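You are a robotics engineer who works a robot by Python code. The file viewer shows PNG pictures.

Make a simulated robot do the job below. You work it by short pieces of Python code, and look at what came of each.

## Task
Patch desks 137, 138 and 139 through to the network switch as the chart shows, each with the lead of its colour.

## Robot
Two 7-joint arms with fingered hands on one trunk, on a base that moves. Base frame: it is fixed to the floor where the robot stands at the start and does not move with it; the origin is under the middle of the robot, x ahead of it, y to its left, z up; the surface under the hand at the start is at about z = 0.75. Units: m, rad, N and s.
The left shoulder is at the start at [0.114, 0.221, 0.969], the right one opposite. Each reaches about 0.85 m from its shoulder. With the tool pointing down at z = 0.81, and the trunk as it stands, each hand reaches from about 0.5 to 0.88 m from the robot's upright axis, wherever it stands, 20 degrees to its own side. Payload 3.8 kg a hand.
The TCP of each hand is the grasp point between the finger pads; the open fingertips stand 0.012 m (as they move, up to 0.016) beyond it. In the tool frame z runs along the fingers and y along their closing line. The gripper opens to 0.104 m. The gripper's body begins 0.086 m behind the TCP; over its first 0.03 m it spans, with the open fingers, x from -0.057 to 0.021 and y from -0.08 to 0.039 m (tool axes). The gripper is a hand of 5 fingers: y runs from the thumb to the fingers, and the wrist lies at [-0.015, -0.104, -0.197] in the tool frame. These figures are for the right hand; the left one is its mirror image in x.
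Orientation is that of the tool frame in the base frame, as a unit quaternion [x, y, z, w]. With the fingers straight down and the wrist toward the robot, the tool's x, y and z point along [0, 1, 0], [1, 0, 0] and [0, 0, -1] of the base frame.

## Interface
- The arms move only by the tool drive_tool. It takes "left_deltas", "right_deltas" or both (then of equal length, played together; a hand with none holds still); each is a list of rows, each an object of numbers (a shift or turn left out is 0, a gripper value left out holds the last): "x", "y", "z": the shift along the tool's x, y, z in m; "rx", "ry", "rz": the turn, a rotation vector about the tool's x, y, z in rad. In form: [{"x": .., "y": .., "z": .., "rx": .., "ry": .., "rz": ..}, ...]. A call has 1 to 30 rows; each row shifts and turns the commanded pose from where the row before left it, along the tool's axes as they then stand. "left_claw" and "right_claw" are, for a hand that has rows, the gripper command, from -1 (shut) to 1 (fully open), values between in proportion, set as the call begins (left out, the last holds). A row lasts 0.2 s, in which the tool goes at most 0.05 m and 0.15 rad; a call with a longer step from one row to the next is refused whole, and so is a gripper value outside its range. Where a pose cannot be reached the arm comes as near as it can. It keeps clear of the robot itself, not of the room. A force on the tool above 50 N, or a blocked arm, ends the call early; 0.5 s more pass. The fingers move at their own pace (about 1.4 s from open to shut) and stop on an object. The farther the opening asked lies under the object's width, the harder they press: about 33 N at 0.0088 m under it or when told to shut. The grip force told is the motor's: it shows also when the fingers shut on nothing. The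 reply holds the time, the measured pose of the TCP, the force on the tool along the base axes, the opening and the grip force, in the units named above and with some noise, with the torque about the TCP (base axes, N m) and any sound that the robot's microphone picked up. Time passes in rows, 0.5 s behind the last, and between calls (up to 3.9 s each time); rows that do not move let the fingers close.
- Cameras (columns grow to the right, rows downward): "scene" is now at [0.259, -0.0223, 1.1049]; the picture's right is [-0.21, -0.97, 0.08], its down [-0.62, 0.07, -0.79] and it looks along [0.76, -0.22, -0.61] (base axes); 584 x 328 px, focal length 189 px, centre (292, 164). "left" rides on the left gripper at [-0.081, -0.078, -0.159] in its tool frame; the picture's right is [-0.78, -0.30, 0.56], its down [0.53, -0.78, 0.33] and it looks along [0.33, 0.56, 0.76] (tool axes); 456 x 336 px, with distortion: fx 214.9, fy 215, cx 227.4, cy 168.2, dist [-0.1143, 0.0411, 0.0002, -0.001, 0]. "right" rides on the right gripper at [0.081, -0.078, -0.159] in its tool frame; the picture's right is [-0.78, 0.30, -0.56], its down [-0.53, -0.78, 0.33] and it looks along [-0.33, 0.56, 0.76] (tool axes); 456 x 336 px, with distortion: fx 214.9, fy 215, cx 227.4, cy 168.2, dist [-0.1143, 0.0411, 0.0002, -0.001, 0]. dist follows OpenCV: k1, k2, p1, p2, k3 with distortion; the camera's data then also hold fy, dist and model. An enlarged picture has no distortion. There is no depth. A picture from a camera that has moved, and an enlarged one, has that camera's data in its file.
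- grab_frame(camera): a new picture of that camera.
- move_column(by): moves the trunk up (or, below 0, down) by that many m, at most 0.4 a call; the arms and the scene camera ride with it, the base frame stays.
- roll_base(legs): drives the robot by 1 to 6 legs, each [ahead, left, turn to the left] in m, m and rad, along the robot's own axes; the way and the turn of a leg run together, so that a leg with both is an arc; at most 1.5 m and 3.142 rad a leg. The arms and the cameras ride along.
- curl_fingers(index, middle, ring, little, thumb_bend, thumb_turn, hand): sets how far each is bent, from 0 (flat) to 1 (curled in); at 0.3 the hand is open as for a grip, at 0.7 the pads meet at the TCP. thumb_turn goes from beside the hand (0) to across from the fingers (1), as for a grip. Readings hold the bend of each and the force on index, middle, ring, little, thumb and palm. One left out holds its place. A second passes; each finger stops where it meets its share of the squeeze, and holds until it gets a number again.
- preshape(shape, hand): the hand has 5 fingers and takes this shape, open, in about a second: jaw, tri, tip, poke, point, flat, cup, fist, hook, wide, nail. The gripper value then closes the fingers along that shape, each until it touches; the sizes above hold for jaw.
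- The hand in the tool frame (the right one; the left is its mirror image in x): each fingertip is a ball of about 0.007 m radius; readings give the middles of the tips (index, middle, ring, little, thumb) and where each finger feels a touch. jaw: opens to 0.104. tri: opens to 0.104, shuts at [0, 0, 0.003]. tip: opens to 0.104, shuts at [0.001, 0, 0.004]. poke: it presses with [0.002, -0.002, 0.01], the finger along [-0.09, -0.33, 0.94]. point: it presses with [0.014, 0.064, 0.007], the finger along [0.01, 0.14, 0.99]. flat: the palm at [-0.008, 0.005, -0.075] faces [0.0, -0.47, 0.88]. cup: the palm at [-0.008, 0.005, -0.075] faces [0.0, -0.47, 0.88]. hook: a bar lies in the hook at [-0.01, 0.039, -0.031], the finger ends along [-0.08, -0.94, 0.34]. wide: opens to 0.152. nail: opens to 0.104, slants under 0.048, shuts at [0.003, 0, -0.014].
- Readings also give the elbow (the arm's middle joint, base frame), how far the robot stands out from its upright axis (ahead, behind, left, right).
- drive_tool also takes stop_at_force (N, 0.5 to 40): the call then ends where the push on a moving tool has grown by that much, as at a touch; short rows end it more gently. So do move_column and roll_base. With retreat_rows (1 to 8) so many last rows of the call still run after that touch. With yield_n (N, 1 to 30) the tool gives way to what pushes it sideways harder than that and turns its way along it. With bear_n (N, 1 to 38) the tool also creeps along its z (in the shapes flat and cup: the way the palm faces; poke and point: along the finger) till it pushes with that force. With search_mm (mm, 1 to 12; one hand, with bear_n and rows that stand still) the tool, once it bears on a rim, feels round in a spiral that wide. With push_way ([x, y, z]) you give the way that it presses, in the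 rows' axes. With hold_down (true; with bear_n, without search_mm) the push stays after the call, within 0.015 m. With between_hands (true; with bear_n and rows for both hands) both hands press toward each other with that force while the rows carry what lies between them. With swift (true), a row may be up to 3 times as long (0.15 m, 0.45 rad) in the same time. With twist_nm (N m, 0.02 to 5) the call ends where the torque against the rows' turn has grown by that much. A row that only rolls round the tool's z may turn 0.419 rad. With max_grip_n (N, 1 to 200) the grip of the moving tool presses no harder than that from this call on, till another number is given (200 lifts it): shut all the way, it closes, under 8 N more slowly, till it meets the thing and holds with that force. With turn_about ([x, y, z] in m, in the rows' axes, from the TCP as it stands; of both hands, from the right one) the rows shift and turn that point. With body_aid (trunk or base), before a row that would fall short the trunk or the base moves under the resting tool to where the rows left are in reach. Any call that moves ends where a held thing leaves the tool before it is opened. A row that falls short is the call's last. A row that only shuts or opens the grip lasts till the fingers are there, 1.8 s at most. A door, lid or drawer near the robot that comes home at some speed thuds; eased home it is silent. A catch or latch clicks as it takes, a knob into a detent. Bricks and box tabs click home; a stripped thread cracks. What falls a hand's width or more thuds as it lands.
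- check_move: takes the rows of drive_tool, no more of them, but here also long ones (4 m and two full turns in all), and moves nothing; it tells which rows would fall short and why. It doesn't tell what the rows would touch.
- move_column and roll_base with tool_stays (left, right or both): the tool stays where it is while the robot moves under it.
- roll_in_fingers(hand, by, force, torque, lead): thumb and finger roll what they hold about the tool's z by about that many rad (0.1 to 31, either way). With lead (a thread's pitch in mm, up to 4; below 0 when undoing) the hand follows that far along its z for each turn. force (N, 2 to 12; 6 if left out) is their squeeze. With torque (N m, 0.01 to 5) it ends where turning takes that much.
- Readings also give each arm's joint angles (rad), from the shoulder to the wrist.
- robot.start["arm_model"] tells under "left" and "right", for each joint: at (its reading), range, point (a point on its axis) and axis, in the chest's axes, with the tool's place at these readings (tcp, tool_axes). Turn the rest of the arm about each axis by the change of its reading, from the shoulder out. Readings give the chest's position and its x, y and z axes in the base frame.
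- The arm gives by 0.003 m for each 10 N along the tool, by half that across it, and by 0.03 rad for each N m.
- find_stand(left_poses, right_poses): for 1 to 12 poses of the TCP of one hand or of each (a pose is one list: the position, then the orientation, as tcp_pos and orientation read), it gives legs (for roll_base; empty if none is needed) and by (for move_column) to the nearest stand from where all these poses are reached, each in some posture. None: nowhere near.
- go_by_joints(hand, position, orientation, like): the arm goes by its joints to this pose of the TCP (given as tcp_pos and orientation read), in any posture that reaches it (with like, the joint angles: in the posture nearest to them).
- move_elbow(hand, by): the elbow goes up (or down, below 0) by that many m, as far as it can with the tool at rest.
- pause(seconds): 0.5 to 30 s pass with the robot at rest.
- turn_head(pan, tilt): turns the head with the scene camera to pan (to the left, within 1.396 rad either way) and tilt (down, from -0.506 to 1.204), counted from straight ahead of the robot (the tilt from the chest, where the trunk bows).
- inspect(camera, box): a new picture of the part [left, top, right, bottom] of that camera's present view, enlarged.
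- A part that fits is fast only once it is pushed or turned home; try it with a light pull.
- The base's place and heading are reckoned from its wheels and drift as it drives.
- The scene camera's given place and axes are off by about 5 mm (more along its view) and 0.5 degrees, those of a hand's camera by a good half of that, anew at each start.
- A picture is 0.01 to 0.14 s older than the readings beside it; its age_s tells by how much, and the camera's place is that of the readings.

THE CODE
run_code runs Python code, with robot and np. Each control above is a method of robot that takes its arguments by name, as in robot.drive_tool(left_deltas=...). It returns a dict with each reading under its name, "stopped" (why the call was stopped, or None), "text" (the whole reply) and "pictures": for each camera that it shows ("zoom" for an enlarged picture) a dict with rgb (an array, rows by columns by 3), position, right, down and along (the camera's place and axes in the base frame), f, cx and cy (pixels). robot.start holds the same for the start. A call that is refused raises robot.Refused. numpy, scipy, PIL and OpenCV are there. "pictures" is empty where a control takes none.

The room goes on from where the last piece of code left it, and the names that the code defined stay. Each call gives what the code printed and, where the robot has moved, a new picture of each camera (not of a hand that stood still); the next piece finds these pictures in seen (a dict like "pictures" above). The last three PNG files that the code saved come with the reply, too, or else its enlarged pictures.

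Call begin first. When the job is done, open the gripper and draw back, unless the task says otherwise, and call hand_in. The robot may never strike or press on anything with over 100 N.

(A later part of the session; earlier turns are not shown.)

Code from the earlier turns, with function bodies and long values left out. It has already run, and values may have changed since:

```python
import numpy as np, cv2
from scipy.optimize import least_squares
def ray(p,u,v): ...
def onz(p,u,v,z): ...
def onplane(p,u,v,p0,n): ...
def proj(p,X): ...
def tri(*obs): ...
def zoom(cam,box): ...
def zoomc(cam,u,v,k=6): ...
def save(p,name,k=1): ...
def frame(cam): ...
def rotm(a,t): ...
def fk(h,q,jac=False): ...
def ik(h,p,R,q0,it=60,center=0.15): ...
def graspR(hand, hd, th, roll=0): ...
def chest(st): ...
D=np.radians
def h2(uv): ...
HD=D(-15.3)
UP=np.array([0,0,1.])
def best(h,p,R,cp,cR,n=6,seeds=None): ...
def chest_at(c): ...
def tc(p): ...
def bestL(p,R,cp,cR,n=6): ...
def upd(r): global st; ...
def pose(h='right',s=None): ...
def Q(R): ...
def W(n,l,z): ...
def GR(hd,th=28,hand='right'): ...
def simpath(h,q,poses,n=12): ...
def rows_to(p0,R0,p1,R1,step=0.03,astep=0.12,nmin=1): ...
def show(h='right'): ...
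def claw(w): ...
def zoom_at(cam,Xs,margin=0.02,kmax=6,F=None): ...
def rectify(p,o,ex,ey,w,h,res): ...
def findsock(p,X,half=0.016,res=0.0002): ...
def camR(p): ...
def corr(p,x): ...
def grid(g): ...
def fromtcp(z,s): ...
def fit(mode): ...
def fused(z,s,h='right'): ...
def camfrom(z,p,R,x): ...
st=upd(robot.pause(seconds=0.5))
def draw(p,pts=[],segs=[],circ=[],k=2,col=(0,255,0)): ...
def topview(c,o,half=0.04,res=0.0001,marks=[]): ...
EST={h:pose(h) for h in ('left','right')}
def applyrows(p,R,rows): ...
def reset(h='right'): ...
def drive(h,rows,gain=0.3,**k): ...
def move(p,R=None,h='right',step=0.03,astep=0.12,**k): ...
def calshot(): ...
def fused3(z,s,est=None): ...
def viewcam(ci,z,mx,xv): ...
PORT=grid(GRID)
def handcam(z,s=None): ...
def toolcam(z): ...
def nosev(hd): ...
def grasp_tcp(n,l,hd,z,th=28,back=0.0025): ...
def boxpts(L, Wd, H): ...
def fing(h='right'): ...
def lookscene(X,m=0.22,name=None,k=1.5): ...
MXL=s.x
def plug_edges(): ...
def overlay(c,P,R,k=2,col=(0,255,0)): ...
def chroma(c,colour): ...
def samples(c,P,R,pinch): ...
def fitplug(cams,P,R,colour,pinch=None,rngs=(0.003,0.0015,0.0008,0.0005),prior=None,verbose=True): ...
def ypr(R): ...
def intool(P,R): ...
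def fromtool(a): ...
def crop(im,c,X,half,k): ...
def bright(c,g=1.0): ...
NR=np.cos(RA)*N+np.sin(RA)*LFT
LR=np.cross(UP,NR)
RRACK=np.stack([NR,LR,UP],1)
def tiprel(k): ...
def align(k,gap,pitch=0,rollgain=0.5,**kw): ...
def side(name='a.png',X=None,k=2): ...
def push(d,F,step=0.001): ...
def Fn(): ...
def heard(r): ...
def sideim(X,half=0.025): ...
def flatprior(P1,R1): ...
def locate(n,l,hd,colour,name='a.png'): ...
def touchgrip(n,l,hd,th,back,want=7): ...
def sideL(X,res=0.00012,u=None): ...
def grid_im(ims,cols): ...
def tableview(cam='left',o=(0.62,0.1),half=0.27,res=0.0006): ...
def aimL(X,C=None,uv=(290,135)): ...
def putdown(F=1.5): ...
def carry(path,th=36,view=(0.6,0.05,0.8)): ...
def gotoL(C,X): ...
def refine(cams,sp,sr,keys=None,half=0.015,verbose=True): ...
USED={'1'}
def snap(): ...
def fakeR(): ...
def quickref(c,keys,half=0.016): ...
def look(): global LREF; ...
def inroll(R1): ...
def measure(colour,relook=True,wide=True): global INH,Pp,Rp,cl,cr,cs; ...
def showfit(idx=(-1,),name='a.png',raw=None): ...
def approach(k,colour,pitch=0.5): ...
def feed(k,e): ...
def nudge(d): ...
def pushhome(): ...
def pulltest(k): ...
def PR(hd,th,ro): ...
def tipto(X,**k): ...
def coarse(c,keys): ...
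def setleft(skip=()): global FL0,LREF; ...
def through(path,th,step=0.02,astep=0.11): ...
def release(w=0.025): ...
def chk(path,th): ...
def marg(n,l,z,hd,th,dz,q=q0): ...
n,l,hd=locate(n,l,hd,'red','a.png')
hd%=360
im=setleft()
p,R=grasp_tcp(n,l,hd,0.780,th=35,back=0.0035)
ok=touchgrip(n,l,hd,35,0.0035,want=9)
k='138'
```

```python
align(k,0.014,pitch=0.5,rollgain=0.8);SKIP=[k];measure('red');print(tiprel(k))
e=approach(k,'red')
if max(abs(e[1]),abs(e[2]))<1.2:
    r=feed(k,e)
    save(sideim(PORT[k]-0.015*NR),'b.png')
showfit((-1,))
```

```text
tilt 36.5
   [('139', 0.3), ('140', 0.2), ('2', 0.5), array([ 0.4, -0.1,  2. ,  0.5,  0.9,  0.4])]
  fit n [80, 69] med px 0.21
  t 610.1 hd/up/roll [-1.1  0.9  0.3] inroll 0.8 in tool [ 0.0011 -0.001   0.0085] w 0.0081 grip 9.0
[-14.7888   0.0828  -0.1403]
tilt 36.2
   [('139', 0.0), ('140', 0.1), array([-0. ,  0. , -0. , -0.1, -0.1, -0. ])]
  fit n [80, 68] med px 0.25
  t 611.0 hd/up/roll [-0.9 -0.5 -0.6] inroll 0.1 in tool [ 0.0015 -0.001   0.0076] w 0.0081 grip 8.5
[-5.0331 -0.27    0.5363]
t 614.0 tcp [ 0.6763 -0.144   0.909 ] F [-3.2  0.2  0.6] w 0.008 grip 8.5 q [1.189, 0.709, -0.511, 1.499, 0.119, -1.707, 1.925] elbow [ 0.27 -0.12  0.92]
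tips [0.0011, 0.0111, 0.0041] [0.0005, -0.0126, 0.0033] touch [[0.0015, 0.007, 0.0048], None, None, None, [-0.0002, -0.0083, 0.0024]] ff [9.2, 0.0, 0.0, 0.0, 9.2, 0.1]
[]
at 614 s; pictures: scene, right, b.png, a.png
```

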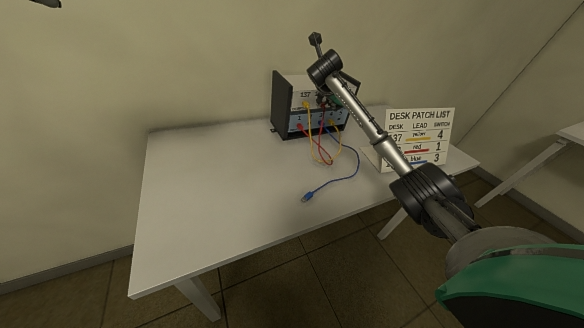

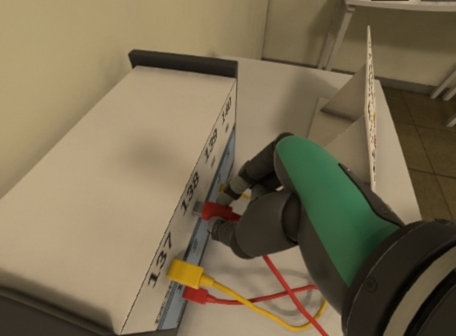

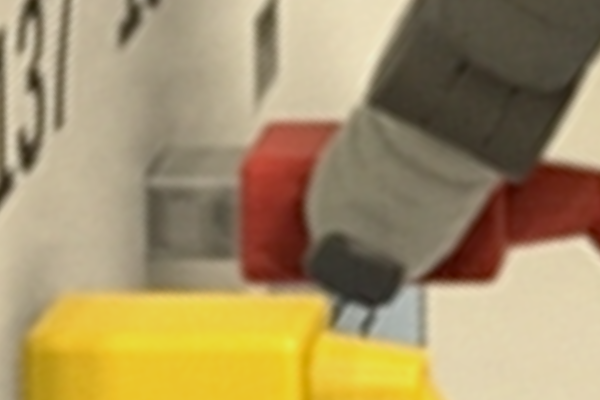

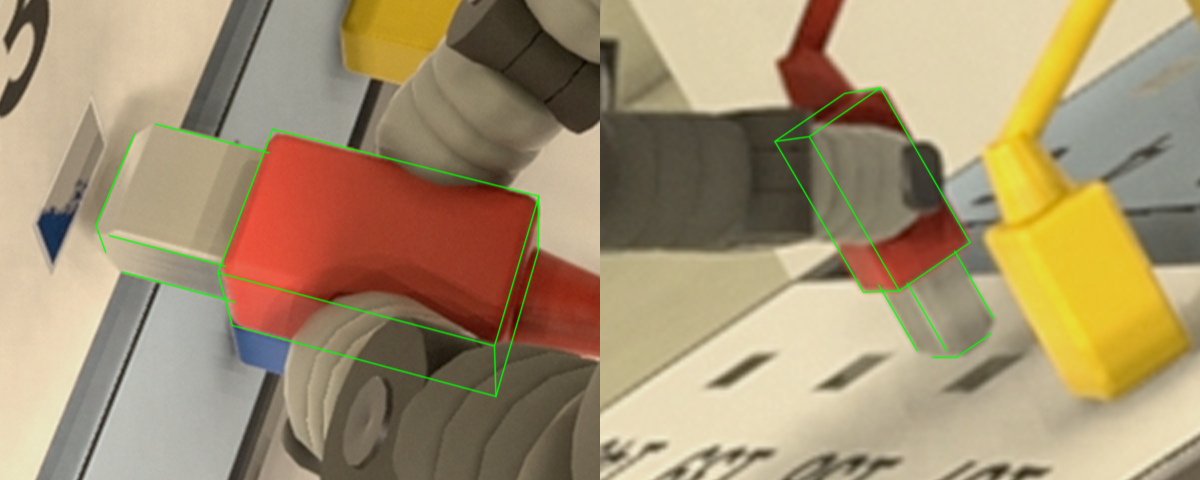

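```python
r=nudge(0.002)
r=drive('right',[{}]*3,claw=-1,max_grip_n=20);show();fing()
ok=pushhome();print(ok);show();fing()
save(sideim(PORT[k]-0.015*NR),'a.png')
```

```text
F -2.8 [ 0.6769 -0.1436  0.9096] [0.0005, -0.0126, 0.0033] 8.6 []
t 615.6 tcp [ 0.677  -0.1433  0.9097] F [-2.  -0.9  0.1] w 0.0077 grip 20.0 q [1.196, 0.703, -0.515, 1.487, 0.117, -1.703, 1.923] elbow [ 0.27 -0.12  0.92]
tips [0.0011, 0.0111, 0.0041] [0.0005, -0.0126, 0.0033] touch [[0.0016, 0.0072, 0.0037], None, None, None, [0.0014, -0.0085, 0.0028]] ff [20.9, 0.0, 0.1, 0.0, 20.3, 0.0]
  F -6.3 [ 0.6784 -0.1436  0.9103] [-0.0004, -0.0123, 0.0025] 20.5 []
  F -10.6 [ 0.6812 -0.1448  0.9104] [-0.0008, -0.0118, 0.0021] 19.9 []
  F -12.9 [ 0.6817 -0.1446  0.9104] [-0.0008, -0.0118, 0.0021] 19.8 []
  F -11.6 [ 0.6862 -0.1432  0.9097] [0.0, -0.0138, 0.0029] 20.2 ['heard: snap']
True
t 619.6 tcp [ 0.6862 -0.1432  0.9097] F [-11.6   0.4   0.2] w 0.007 grip 20.2 q [1.22, 0.682, -0.524, 1.44, 0.106, -1.686, 1.911] elbow [ 0.27 -0.11  0.93]
tips [0.0011, 0.0111, 0.0041] [0.0, -0.0138, 0.0029] touch [[0.0002, 0.0071, 0.0044], None, None, None, [0.0002, -0.0077, 0.0035]] ff [19.2, 0.1, 0.0, 0.1, 20.2, 0.0]
at 620 s; pictures: scene, right, a.png
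```

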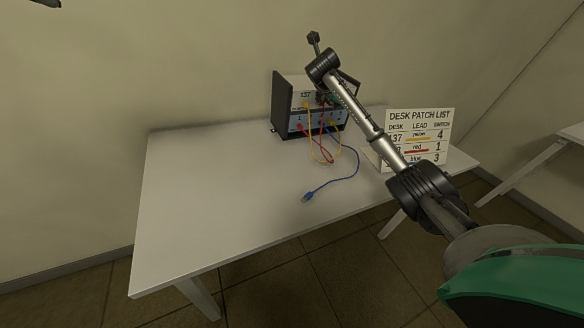

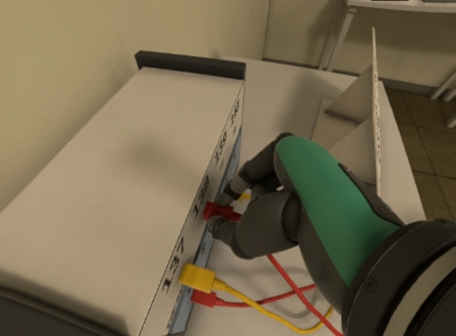

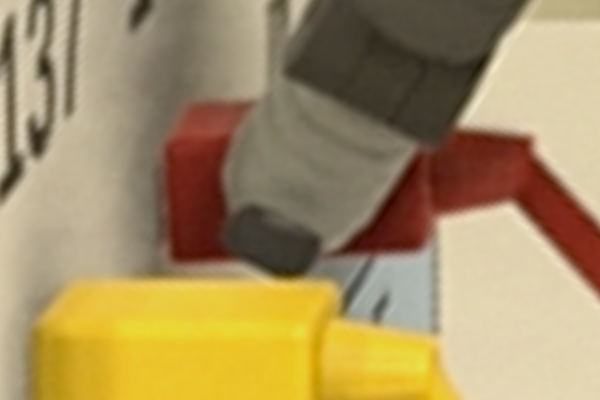

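```python
pulltest(k);show();save(sideim(PORT[k]-0.015*NR),'a.png')
```

```text
F -5.4 [ 0.6862 -0.1422  0.9096] [0.0009, -0.0135, 0.0023] 20.0 []
  F -2.8 [ 0.684  -0.1416  0.9098] [0.0018, -0.0134, 0.0031] 20.2 []
  F -2.2 [ 0.6838 -0.1418  0.9096] [0.0018, -0.0134, 0.0031] 20.2 []
  F 2.3 [ 0.6839 -0.1434  0.9086] [0.0018, -0.0134, 0.0031] 20.3 []
  F 4.8 [ 0.6835 -0.1433  0.9083] [0.0018, -0.0134, 0.0031] 20.2 []
  F -0.6 [ 0.6844 -0.1427  0.9098] [0.0011, -0.0138, 0.0037] 19.9 []
t 625.6 tcp [ 0.6844 -0.1427  0.9098] F [-0.6  1.  -1.5] w 0.0071 grip 19.9 q [1.208, 0.686, -0.517, 1.459, 0.105, -1.691, 1.916] elbow [ 0.28 -0.11  0.92]
at 626 s; pictures: scene, b.png, a.png
```

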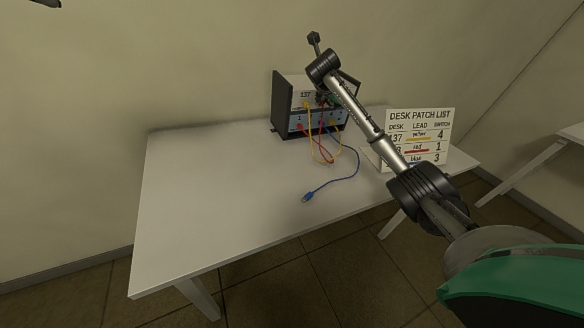

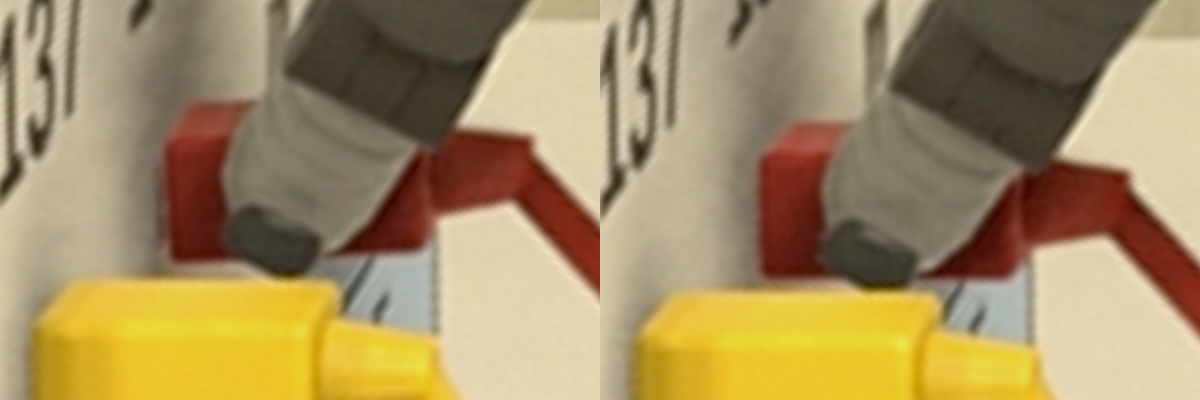

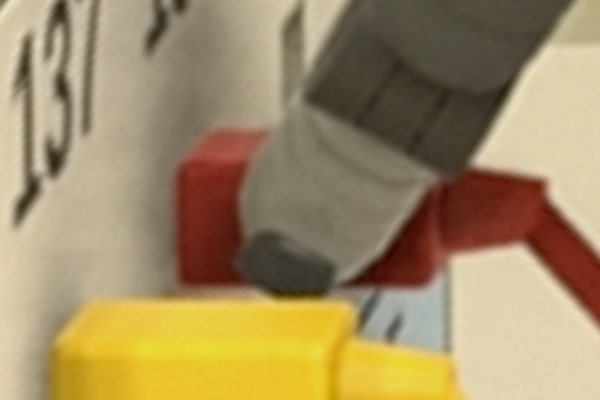

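```python
release();USED.add('138');SKIP=[]
r=through([(0.60,-0.12,0.96,10),(0.53,-0.05,0.95,60),(0.46,0.01,0.89,110)],35)
n,l,hd=0.436,0.015,115
chk([(0.436,0.013,0.80,118),(0.436,0.013,0.76,118),(0.445,-0.02,0.82,105),(0.49,-0.09,0.875,65),(0.55,-0.16,0.91,25),(0.60,-0.1985,0.912,3),(0.645,-0.1985,0.912,0)],35)
z=lookscene(W(0.55,-0.08,0.80),0.17,'c.png')
save(zoom_at('left',[W(0.6,-0.1,0.82)],0.17),'b.png')
```

```text
t 627.7 tcp [ 0.6846 -0.1424  0.9101] F [ 0.1  0.1 -0.4] w 0.0244 grip 0.0 q [1.208, 0.686, -0.517, 1.459, 0.105, -1.691, 1.916] elbow [ 0.28 -0.11  0.92]
t 629.0 tcp [ 0.6709 -0.1421  0.9404] F [-0.1 -0.   0. ] w 0.0244 grip 0.0 q [1.234, 0.719, -0.506, 1.522, 0.136, -1.761, 1.894] elbow [ 0.27 -0.12  0.93]
t 633.4 tcp [0.4608 0.009  0.8876] F [-0.2 -1.2  0.8] w 0.0243 grip 0.0 q [0.401, 0.939, 0.251, 1.969, 1.628, -1.456, 0.204] elbow [ 0.12 -0.18  0.88]
tips [0.0002, 0.0206, 0.0039] [0.0002, -0.0199, 0.0027] touch None ff [0.0, 0.0, 0.1, 0.0, 0.1, 0.0]
14 every row is in reach
right fingertips at the last pose, as now bent (base frame): [[0.566, -0.382, 0.908], [0.537, -0.349, 0.945], [0.52, -0.341, 0.943], [0.508, -0.337, 0.941], [0.576, -0.343, 0.909]]
at 633 s; pictures: scene, right, c.png, b.png
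```

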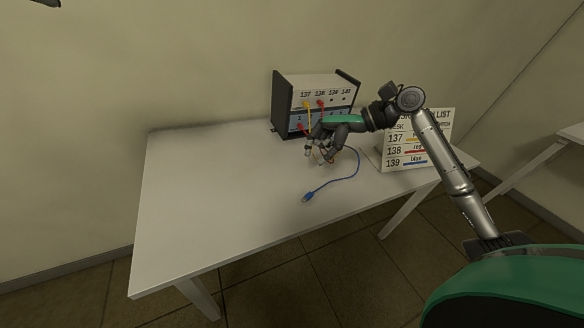

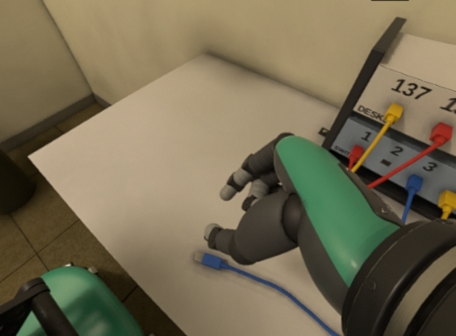

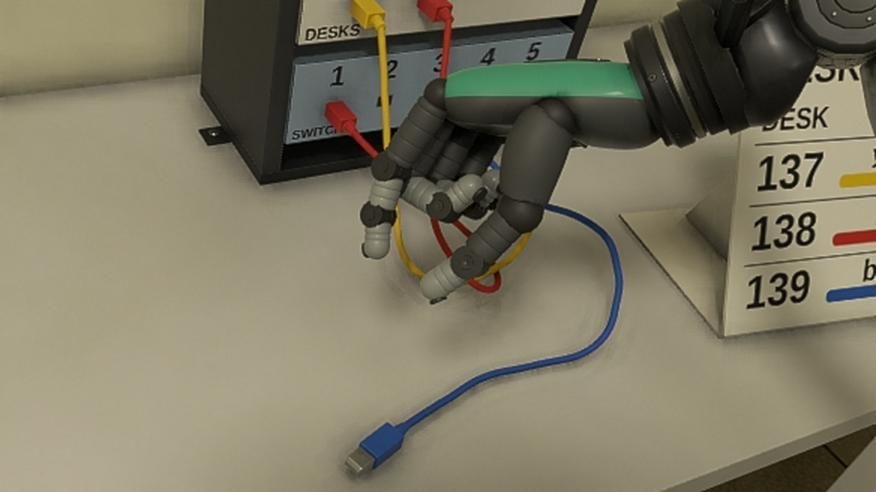

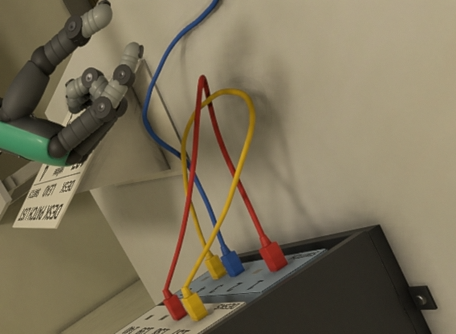

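```python
drive('right',[{}]*2,claw=claw(0.029))
r=through([(0.438,0.008,0.82,116)],35)
p,R=grasp_tcp(n,l,hd,0.787,th=35,back=0.010);move(p,R,step=0.012);show()
n,l,hd=locate(n,l,hd,'blue','a.png');hd%=360
im=setleft();save(im,'b.png')
```

```text
t 635.5 tcp [0.4384 0.0078 0.8183] F [ 0.  -0.8 -0.1] w 0.0271 grip 0.0 q [0.236, 0.857, 0.279, 1.948, 1.62, -1.443, -0.016] elbow [ 0.09 -0.16  0.86]
tips [-0.0011, 0.0211, 0.0034] [0.0, -0.0215, 0.003] touch None ff [0.0, 0.0, 0.1, 0.0, 0.0, 0.0]
t 636.4 tcp [0.4412 0.0033 0.7891] F [-0.5  0.1  0.4] w 0.0271 grip 0.1 q [0.206, 0.827, 0.258, 1.909, 1.585, -1.405, -0.07] elbow [ 0.09 -0.16  0.85]
  fit n [71] med px 0.10
  located [0.4398 0.0121 0.7555] [109.9  -0.    0. ]
  coarse (np.float32(1.0035805), -64, 16)
  too few sockets
at 637 s; pictures: scene, right, a.png, b.png
```

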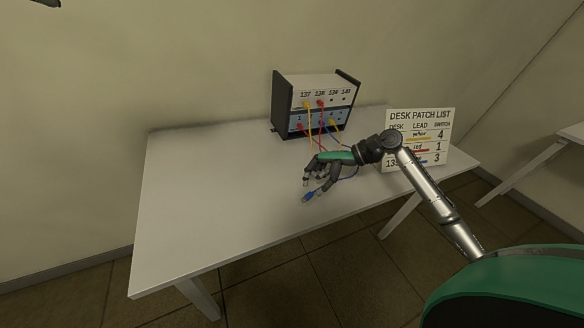

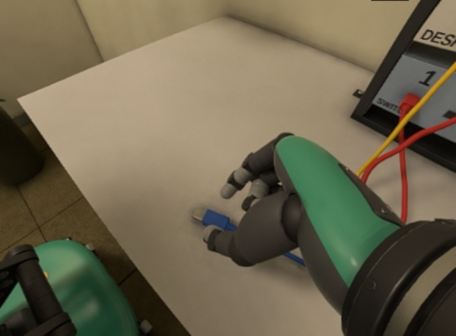

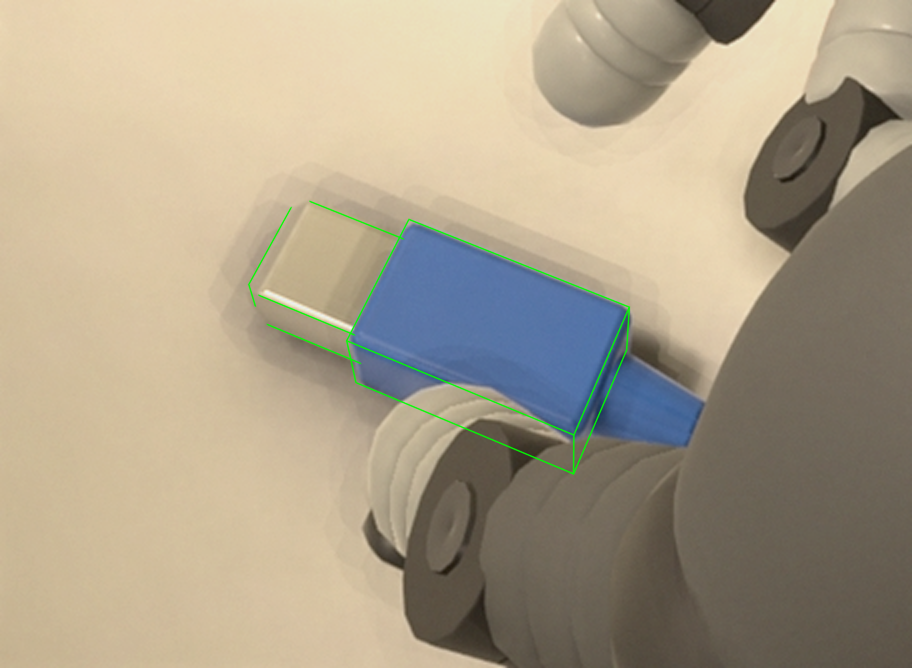

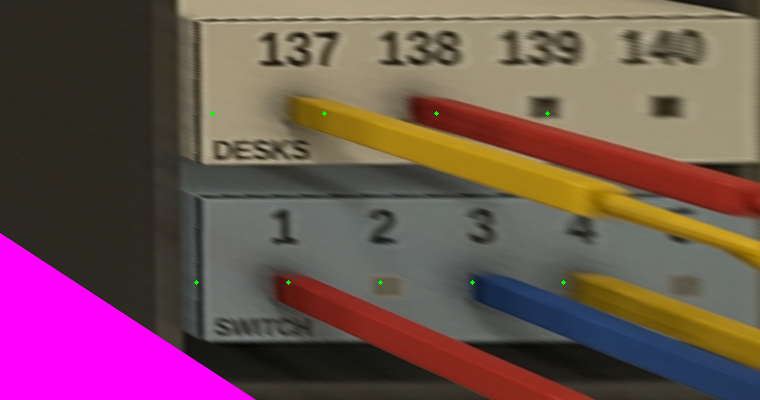

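```python
FL0=frame('left');z=corr(zoom_at('left',list(PORT.values()),0.015,F=FL0),MXL)
def marks(c):
    im=rectify(c,W(0.703,-0.17,0.86),-LR,-UP,760,400,0.0005).copy()
    for k in PORT:cv2.circle(im,(int(379.5-(PORT[k]-W(0.703,-0.17,0.86))@LR/0.0005),int(199.5-(PORT[k][2]-0.86)/0.0005)),2,(0,255,0),-1)
    return im
save(marks(z),'b.png')
```

```text
at 637 s; pictures: b.png
```

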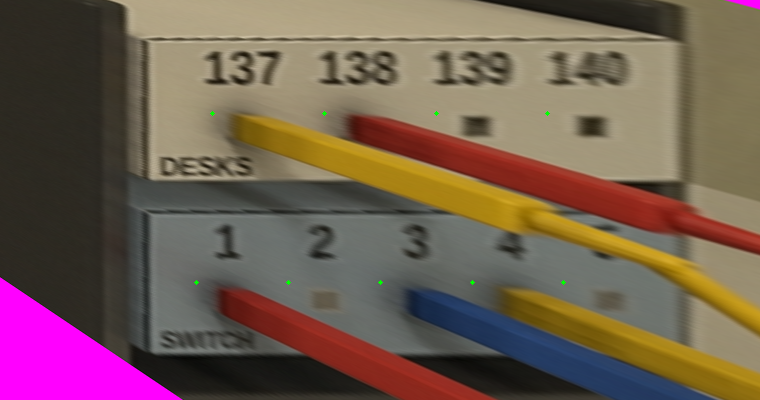

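```python
keys=[k for k in PORT if k not in USED]
X=np.array([PORT[k] for k in PORT]);U=proj(z,X-LR*40*0.0005-UP*14*0.0005)
s=least_squares(lambda x:np.r_[((proj(corr(z,x),X)-U)/1.0).ravel(),x[:3]/0.002,x[3:]/0.004],np.zeros(6),x_scale=0.001)
z2=corr(z,s.x)
x=refine([z2],0.0015,0.004,keys=keys,half=0.016);LREF=corr(z2,x)
for kk in keys:print(kk,findsock(LREF,PORT[kk],0.014,0.0003)[2])
save(marks(LREF),'b.png')
```

```text
sockets ['139', '140', '5'] px [0.  0.2 0.1] [ 0.3 -0.7  1.2 -0.2 -0.8  1. ]
139 (np.float64(0.013799999999999998), np.float64(0.009899999999999999))
140 (np.float64(0.013199999999999998), np.float64(0.0096))
2 (np.float64(0.010799999999999999), np.float64(0.0075))
5 (np.float64(0.015), np.float64(0.009))
at 637 s; pictures: b.png
```

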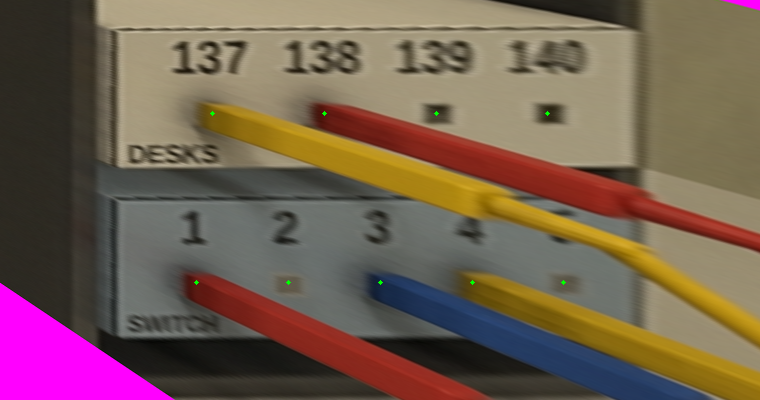

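```python
print(n,l,hd)
p,R=grasp_tcp(n,l,hd,0.780,th=35,back=0.0035);move(p,R,step=0.006)
ok=touchgrip(n,l,hd,35,0.0035,want=9);print(ok)
if ok:
    INH=intool(W(n,l,0.7558),rotm([0,0,1],HD+D(hd)));print(INH[0]);INH[0][1]=-0.002
    move(EST['right'][0]+UP*0.015,step=0.003);show();fing()
```

```text
0.4398044024771337 0.012129999443391623 109.87066160256663
STOPPED: stopped in row 6 (right hand): the force on the tool changed by as much as was asked; the commanded pose now lies on the row's line, as far along as the tool got
t 640.6 tcp [0.4417 0.007  0.762 ] F [0. 0. 0.] w 0.0284 grip 0.1 q [0.127, 0.784, 0.269, 1.939, 1.506, -1.321, -0.038] elbow [ 0.07 -0.15  0.84]
   touch None
t 642.6 tcp [0.4411 0.0073 0.7617] F [-0.   0.4  0.1] w 0.0106 grip 4.6 q [0.126, 0.782, 0.271, 1.941, 1.506, -1.321, -0.04] elbow [ 0.06 -0.15  0.84]
tips [0.0003, 0.0114, 0.0038] [0.0004, -0.0157, 0.0033] touch [[0.0011, 0.0058, 0.0041], None, None, None, [-0.0013, -0.0101, 0.0051]] ff [3.9, 0.0, 0.0, 0.0, 4.9, 0.0]
t 643.7 tcp [0.4422 0.0084 0.7619] F [ 0.3 -0.1 -0.1] w 0.0096 grip 8.8 q [0.124, 0.782, 0.271, 1.941, 1.504, -1.319, -0.04] elbow [ 0.06 -0.15  0.84]
tips [0.0003, 0.0114, 0.0038] [0.0007, -0.0144, 0.0025] touch [[0.0011, 0.006, 0.0038], None, None, None, [0.0008, -0.0088, 0.0032]] ff [8.2, 0.0, 0.0, 0.0, 8.2, 0.0]
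True
[ 0.0006 -0.0002  0.0079]
t 645.2 tcp [0.4425 0.007  0.778 ] F [ 0.  -0.4 -0.2] w 0.0096 grip 8.5 q [0.141, 0.799, 0.283, 1.958, 1.518, -1.34, -0.005] elbow [ 0.07 -0.15  0.84]
tips [0.0003, 0.0114, 0.0038] [0.0007, -0.0144, 0.0025] touch [[0.0013, 0.0058, 0.0039], None, None, None, [0.0008, -0.0092, 0.0035]] ff [8.2, 0.0, 0.0, 0.0, 8.2, 0.0]
at 645 s; pictures: scene, right
```

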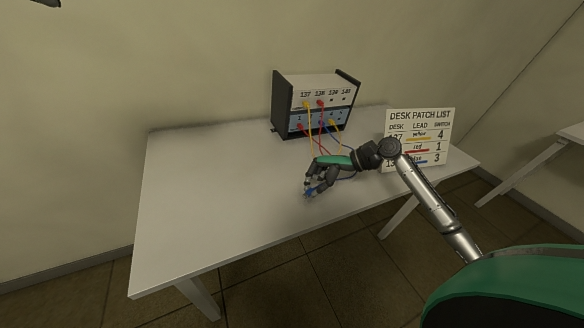

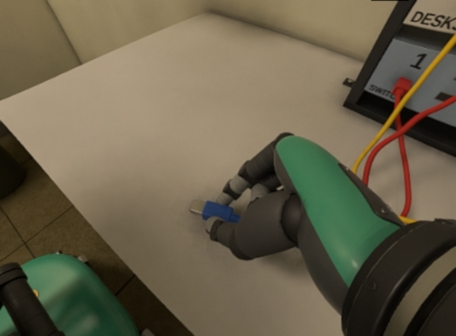

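```python
k='139'
r=through([(0.447,-0.02,0.825,102),(0.49,-0.09,0.88,65),(0.55,-0.16,0.912,25),(0.60,-0.1985,0.914,3),(0.642,-0.1985,0.912,0)],35)
measure('blue');print(tiprel(k))
showfit((-1,),raw='b.png')
```

```text
t 650.2 tcp [ 0.6425 -0.1993  0.911 ] F [-0.5  0.7 -1.2] w 0.0095 grip 8.8 q [1.047, 0.827, -0.323, 1.585, 0.206, -1.663, 1.799] elbow [ 0.23 -0.15  0.92]
tips [0.0003, 0.0114, 0.0038] [0.0007, -0.0144, 0.0025] touch [[0.0011, 0.0062, 0.0036], None, None, None, [0.0007, -0.0091, 0.0037]] ff [8.0, 0.0, 0.0, 0.1, 8.1, 0.1]
   [('139', 0.2), ('140', 0.1), ('2', 0.3), array([ 0.4,  0.1,  1.1, -0.2,  0.9,  0.2])]
  fit n [88, 61] med px 0.24
  t 650.2 hd/up/roll [-0.1  8.1  2. ] inroll 2.0 in tool [ 0.0015 -0.0011  0.0077] w 0.0095 grip 8.8
[-29.513    0.2876   6.6889]
at 650 s; pictures: scene, right, a.png, b.png
```

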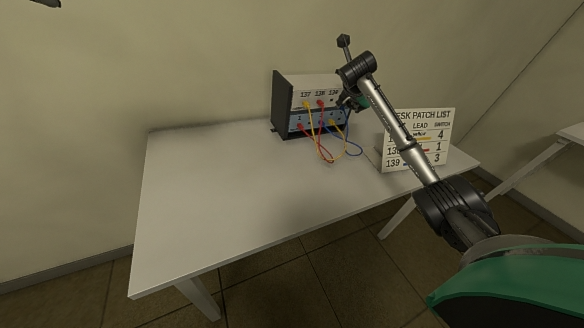

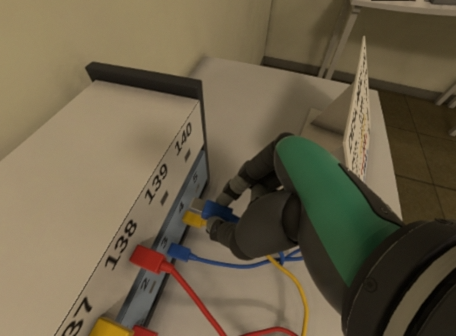

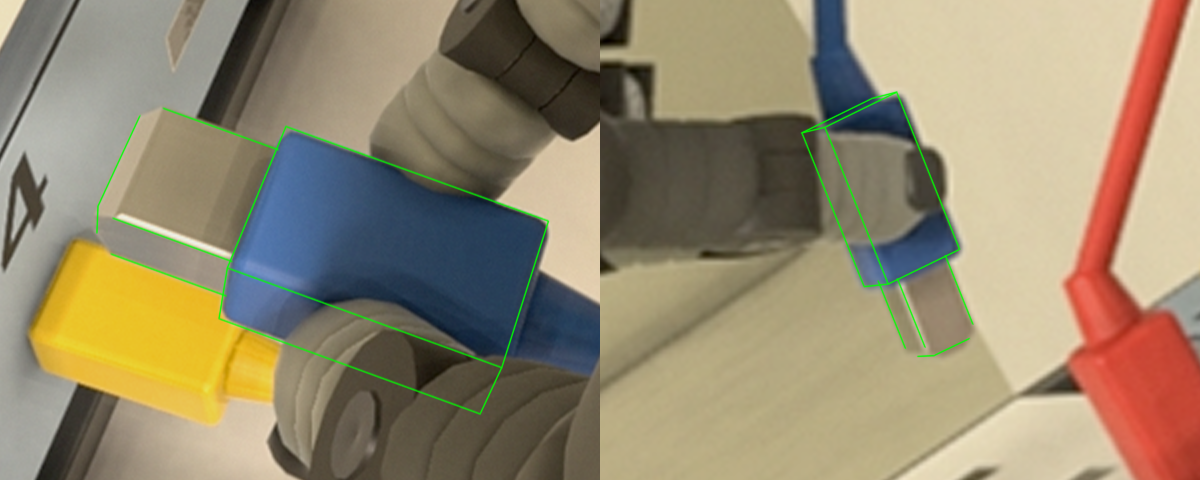

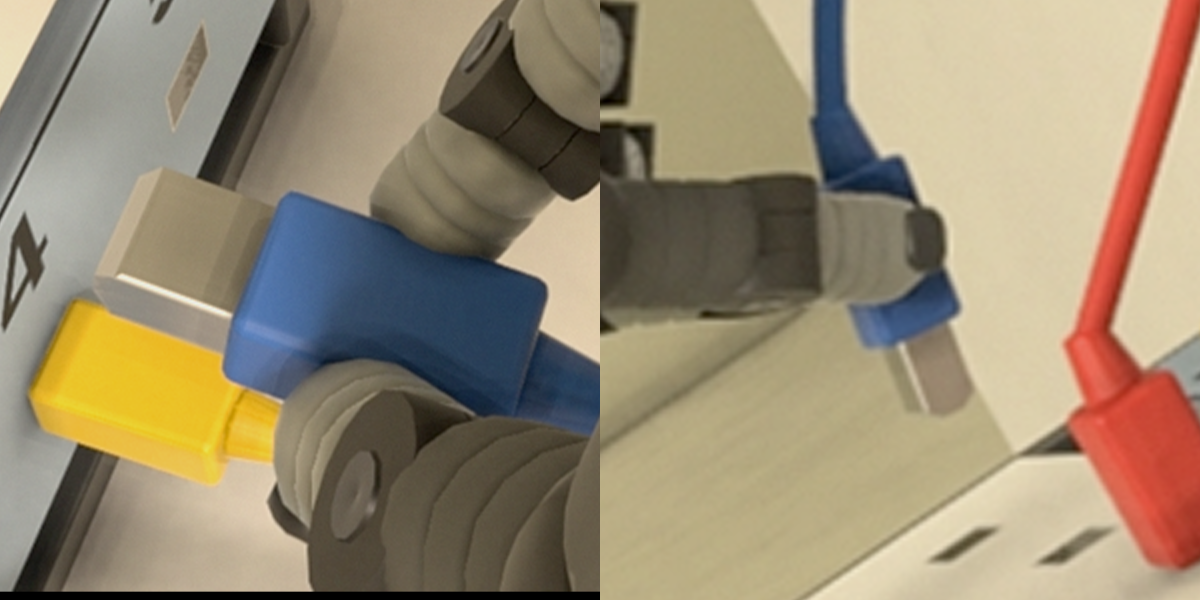

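```python
align(k,0.014,pitch=0.3,rollgain=0.8);SKIP=[k,'2'];measure('blue');print(tiprel(k))
e=approach(k,'blue',pitch=0.3)
if max(abs(e[1]),abs(e[2]))<1.2:
    r=feed(k,e)
    save(sideim(PORT[k]-0.015*NR),'b.png')
showfit((-1,))
```

```text
tilt 27.1
   [('140', 0.0), array([-0.3, -0.2,  0. ,  0.4, -0.5, -0.2])]
  fit n [83, 40] med px 0.32
  t 651.3 hd/up/roll [-2.6  1.5  0.7] inroll 2.2 in tool [ 0.0018 -0.0012  0.0075] w 0.0089 grip 9.1
[-13.4828  -0.6266   1.1119]
tilt 25.8
   [('140', 0.0), array([-0. ,  0.1,  0. , -0.1, -0.1,  0. ])]
  fit n [88, 50] med px 0.28
  t 652.1 hd/up/roll [-1.4  0.4  0.1] inroll 2.1 in tool [ 0.0013 -0.0012  0.0078] w 0.0087 grip 8.9
[-5.4844 -0.7203 -0.4386]
tilt 25.8
   [('140', 0.0), array([-0.,  0.,  0., -0., -0.,  0.])]
  fit n [87, 59] med px 0.34
  t 652.9 hd/up/roll [0.5 0.4 0.1] inroll 2.1 in tool [ 0.0011 -0.001   0.0087] w 0.0088 grip 8.6
[-2.9336  0.08   -0.9285]
STOPPED: stopped in row 9 (right hand): the force on the tool changed by as much as was asked; the commanded pose now lies on the row's line, as far along as the tool got
t 656.4 tcp [ 0.6776 -0.2     0.91  ] F [-1.7 -0.9 -1.3] w 0.0087 grip 20.2 q [1.274, 0.707, -0.452, 1.293, 0.154, -1.665, 1.623] elbow [ 0.28 -0.12  0.94]
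tips [0.0008, 0.0103, 0.0041] [0.0013, -0.012, 0.0026] touch [[0.0007, 0.0076, 0.0041], None, None, None, [0.0011, -0.0077, 0.0036]] ff [19.6, 0.0, 0.1, 0.0, 18.8, 0.1]
[]
at 656 s; pictures: scene, right, b.png, a.png
```

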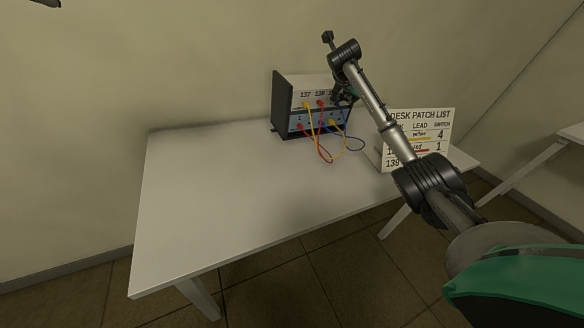

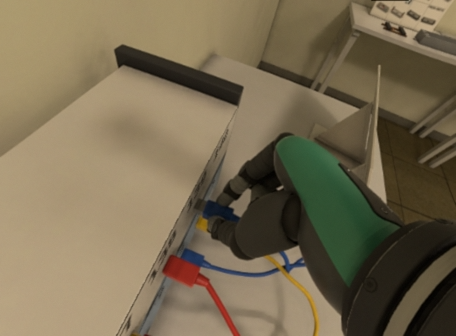

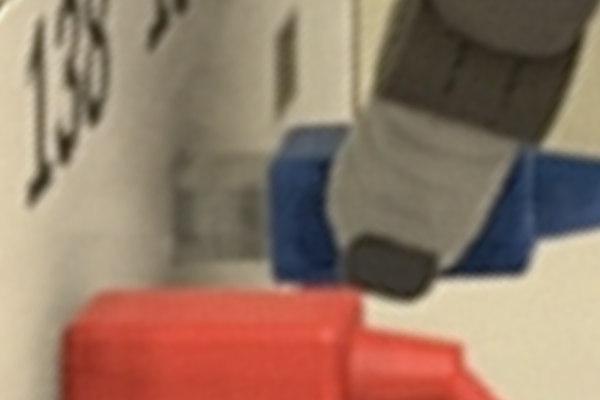

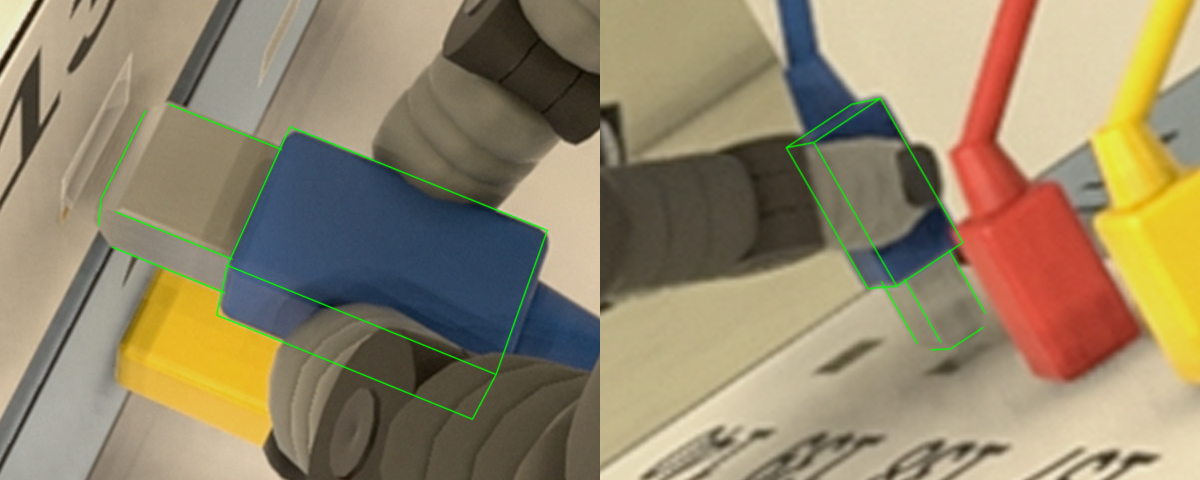

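```python
ok=pushhome();print(ok);show();fing()
save(sideim(PORT[k]-0.015*NR),'a.png')
```

```text
F -5.7 [ 0.6795 -0.2003  0.9112] [0.0002, -0.0131, 0.002] 20.2 []
  F -7.4 [ 0.6799 -0.201   0.9112] [-0.0003, -0.0132, 0.0034] 19.7 []
  F -12.7 [ 0.6828 -0.2013  0.9116] [-0.001, -0.0134, 0.0033] 19.7 []
  F -14.4 [ 0.6831 -0.2013  0.9117] [-0.001, -0.0134, 0.0033] 20.1 []
  F -16.7 [ 0.6841 -0.2005  0.9097] [-0.001, -0.0134, 0.0033] 19.7 []
  F -14.6 [ 0.6882 -0.2009  0.9115] [-0.0042, -0.0127, 0.0023] 20.3 []
  F -16.6 [ 0.6887 -0.201   0.9116] [-0.0042, -0.0127, 0.0023] 19.7 []
  F -16.9 [ 0.6897 -0.2012  0.9126] [-0.0057, -0.0128, 0.0018] 20.2 []
  F -18.1 [ 0.6925 -0.2012  0.9122] [-0.0083, -0.0122, 0.0021] 19.5 []
False
t 665.4 tcp [ 0.6925 -0.2012  0.9122] F [-18.1   1.8   0.8] w 0.0077 grip 19.5 q [1.34, 0.656, -0.475, 1.176, 0.124, -1.632, 1.607] elbow [ 0.29 -0.11  0.95]
tips [0.0012, 0.0095, 0.0043] [-0.0083, -0.0122, 0.0021] touch [[0.0014, 0.0075, 0.0032], None, None, None, [-0.007, -0.0074, 0.0019]] ff [17.0, 0.0, 0.0, 0.1, 20.0, 0.1]
at 665 s; pictures: scene, right, a.png
```

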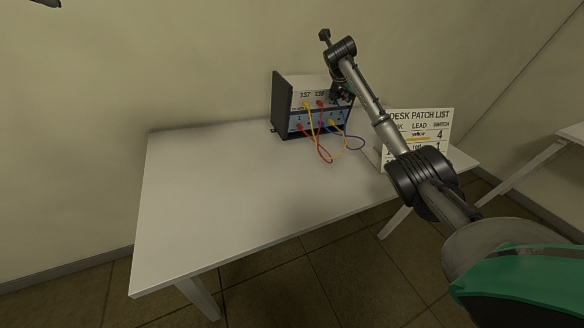

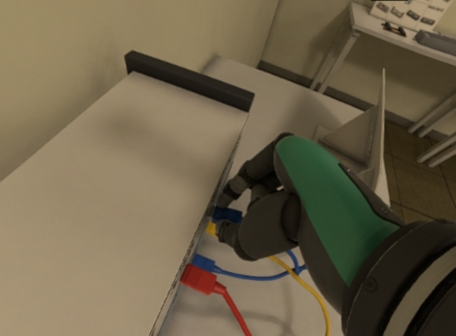

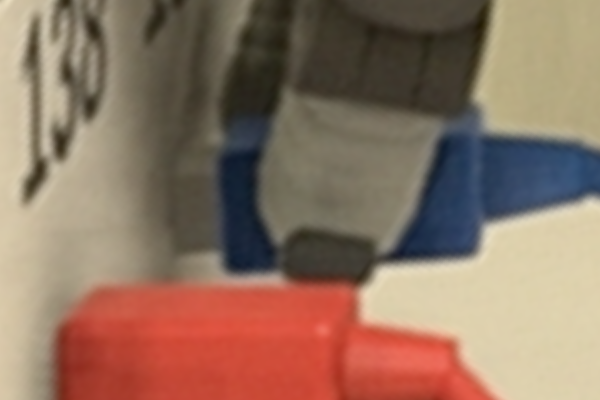

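```python
for i in range(8):
    nudge(-0.003 if Fn()<-6 else -0.0015)
    if Fn()>-1.5:break
show();fing()
save(sideim(PORT[k]-0.015*NR),'b.png')
save(bright(zoom_at('right',[PORT[k]-0.015*NR],0.03)),'a.png')
```

```text
F -13.1 [ 0.692  -0.201   0.9121] [-0.0073, -0.0134, 0.0022] 19.7 []
  F -7.5 [ 0.6903 -0.2002  0.9131] [-0.0058, -0.0128, 0.002] 19.7 []
  F -2.6 [ 0.6891 -0.2     0.9126] [-0.0061, -0.0116, 0.0021] 20.1 []
  F 1.3 [ 0.6886 -0.2008  0.9112] [-0.0039, -0.0116, 0.0023] 19.7 []
t 669.8 tcp [ 0.6886 -0.2008  0.9112] F [ 1.3 -2.3  1.8] w 0.0089 grip 19.7 q [1.311, 0.675, -0.461, 1.227, 0.131, -1.641, 1.614] elbow [ 0.28 -0.11  0.95]
tips [0.0018, 0.0113, 0.0045] [-0.0039, -0.0116, 0.0023] touch [[0.002, 0.0068, 0.0048], None, None, None, [-0.0047, -0.0079, 0.0019]] ff [20.6, 0.0, 0.0, 0.1, 18.5, 0.0]
at 670 s; pictures: scene, b.png, a.png
```

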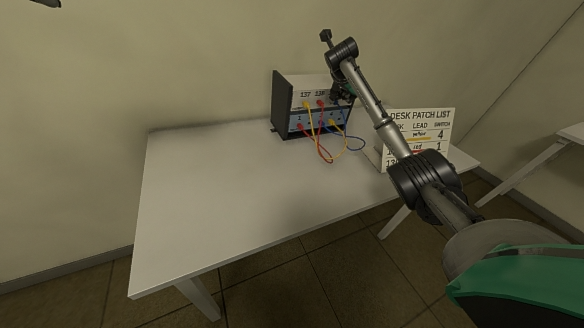

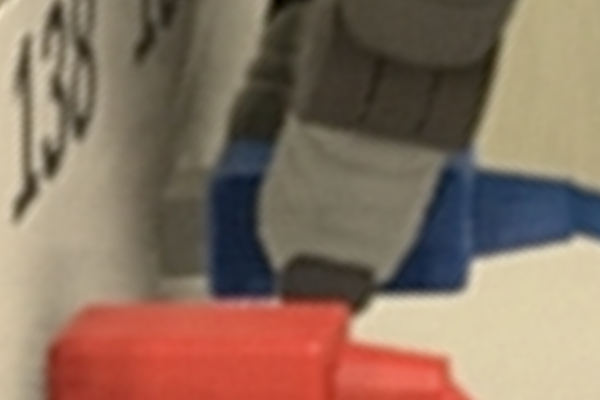

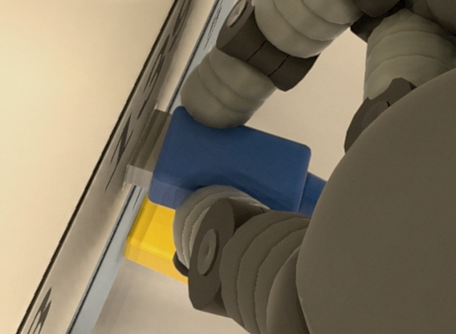

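```python
r=drive('right',[{}]*5,claw=claw(0.023));show();fing();reset()
i1=sideim(PORT[k]-0.015*NR)
pc=PORT[k]-NR*(0.005+0.0125)
Rn=RRACK@rotm([0,0,1],0)@(RRACK.T@GR(0,37))
r=move(pc-NR*0.0065-LR*0.001+UP*0.004,GR(-0.5,37),step=0.003,astep=0.05,stop_at_force=3);show();fing()
save(np.hstack([i1,sideim(PORT[k]-0.015*NR)]),'b.png')
save(bright(zoom_at('right',[PORT[k]-0.015*NR],0.03)),'a.png')
```

```text
t 671.8 tcp [ 0.6886 -0.1995  0.911 ] F [-0.5 -1.3  0.2] w 0.0228 grip 0.1 q [1.309, 0.675, -0.461, 1.229, 0.133, -1.639, 1.611] elbow [ 0.29 -0.11  0.94]
tips [-0.0003, 0.0186, 0.0044] [-0.0004, -0.02, 0.0023] touch None ff [0.0, 0.0, 0.1, 0.1, 0.1, 0.0]
t 673.2 tcp [ 0.6787 -0.1995  0.9064] F [-0.2  0.3  0.2] w 0.0228 grip 0.1 q [1.117, 0.744, -0.356, 1.442, 0.136, -1.567, 1.792] elbow [ 0.25 -0.13  0.92]
tips [-0.0003, 0.0186, 0.0044] [-0.0004, -0.02, 0.0023] touch None ff [0.0, 0.0, 0.0, 0.0, 0.1, 0.0]
at 673 s; pictures: scene, right, b.png, a.png
```

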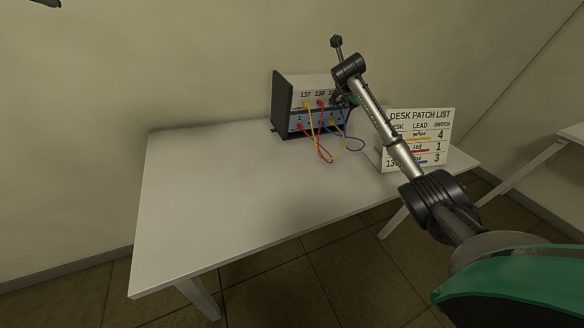

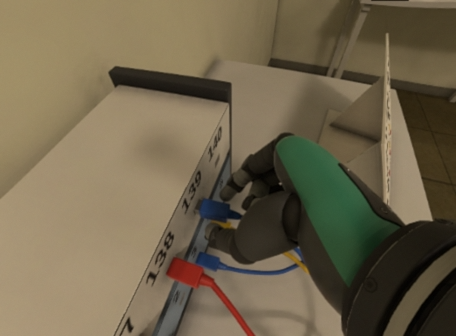

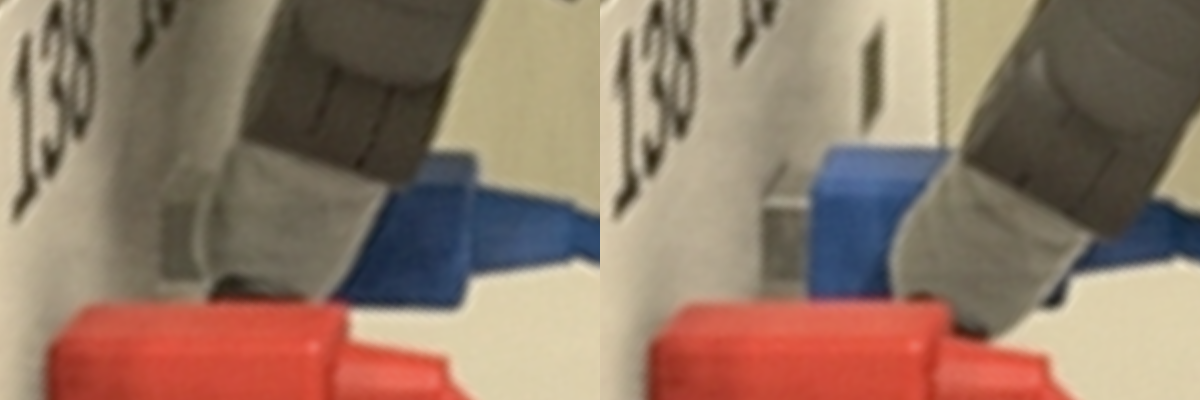

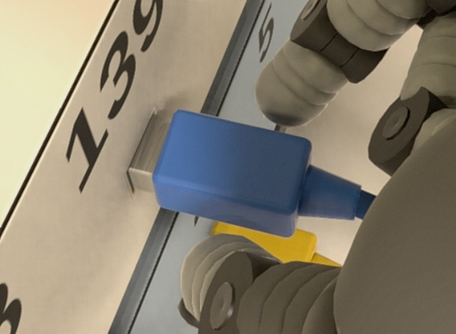

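```python
r=drive('right',[{}]*6,claw=-1,max_grip_n=8);show();fing()
r=drive('right',[{}]*4,claw=-1,max_grip_n=20);show();fing()
i1=sideim(PORT[k]-0.015*NR)
ok=False
for i in range(7):
    r=nudge(0.003 if Fn()>-8 else 0.002)
    if heard(r):ok=True;break
    if Fn()<-19 or r['stopped'] or st['right_fingertips'][4][0]<-0.004:break
print(ok);show();fing()
save(np.hstack([i1,sideim(PORT[k]-0.015*NR)]),'b.png')
```

```text
t 675.3 tcp [ 0.6781 -0.199   0.9066] F [0.5 0.1 0.5] w 0.0136 grip 8.7 q [1.117, 0.744, -0.356, 1.442, 0.136, -1.569, 1.792] elbow [ 0.25 -0.13  0.92]
tips [0.0012, 0.0128, 0.0043] [0.0005, -0.012, 0.0027] touch [[0.001, 0.0078, 0.0032], None, None, None, [0.0011, -0.0064, 0.0021]] ff [7.3, 0.0, 0.0, 0.0, 7.1, 0.0]
t 676.2 tcp [ 0.678  -0.1991  0.9069] F [ 0.6 -1.1 -0.1] w 0.0108 grip 19.9 q [1.119, 0.744, -0.356, 1.442, 0.136, -1.569, 1.792] elbow [ 0.25 -0.13  0.92]
tips [0.0011, 0.0124, 0.0039] [0.0005, -0.012, 0.0027] touch [[0.0015, 0.0081, 0.0037], None, None, None, [0.0013, -0.0076, 0.0035]] ff [17.7, 0.0, 0.0, 0.0, 17.4, 0.0]
  F -6.0 [ 0.6787 -0.1988  0.9062] [-0.0015, -0.0115, 0.0023] 19.9 []
  F -11.4 [ 0.6797 -0.1984  0.9076] [-0.0015, -0.0115, 0.0023] 19.7 []
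  F -14.0 [ 0.6813 -0.1998  0.9076] [-0.0015, -0.0115, 0.0023] 20.0 []
  F -16.2 [ 0.682  -0.1994  0.9074] [-0.0015, -0.0115, 0.0023] 20.0 []
  F -16.9 [ 0.6844 -0.1991  0.9094] [-0.0041, -0.0113, 0.0018] 20.3 []
False
t 681.3 tcp [ 0.6844 -0.1991  0.9094] F [-16.9   2.9  -0.4] w 0.0109 grip 20.3 q [1.152, 0.719, -0.372, 1.395, 0.117, -1.56, 1.787] elbow [ 0.26 -0.12  0.92]
tips [0.0011, 0.0124, 0.0039] [-0.0041, -0.0113, 0.0018] touch [[0.0004, 0.0079, 0.0034], None, None, None, [-0.0036, -0.0055, 0.0019]] ff [18.0, 0.0, 0.0, 0.0, 21.6, 0.0]
at 681 s; pictures: scene, right, b.png
```

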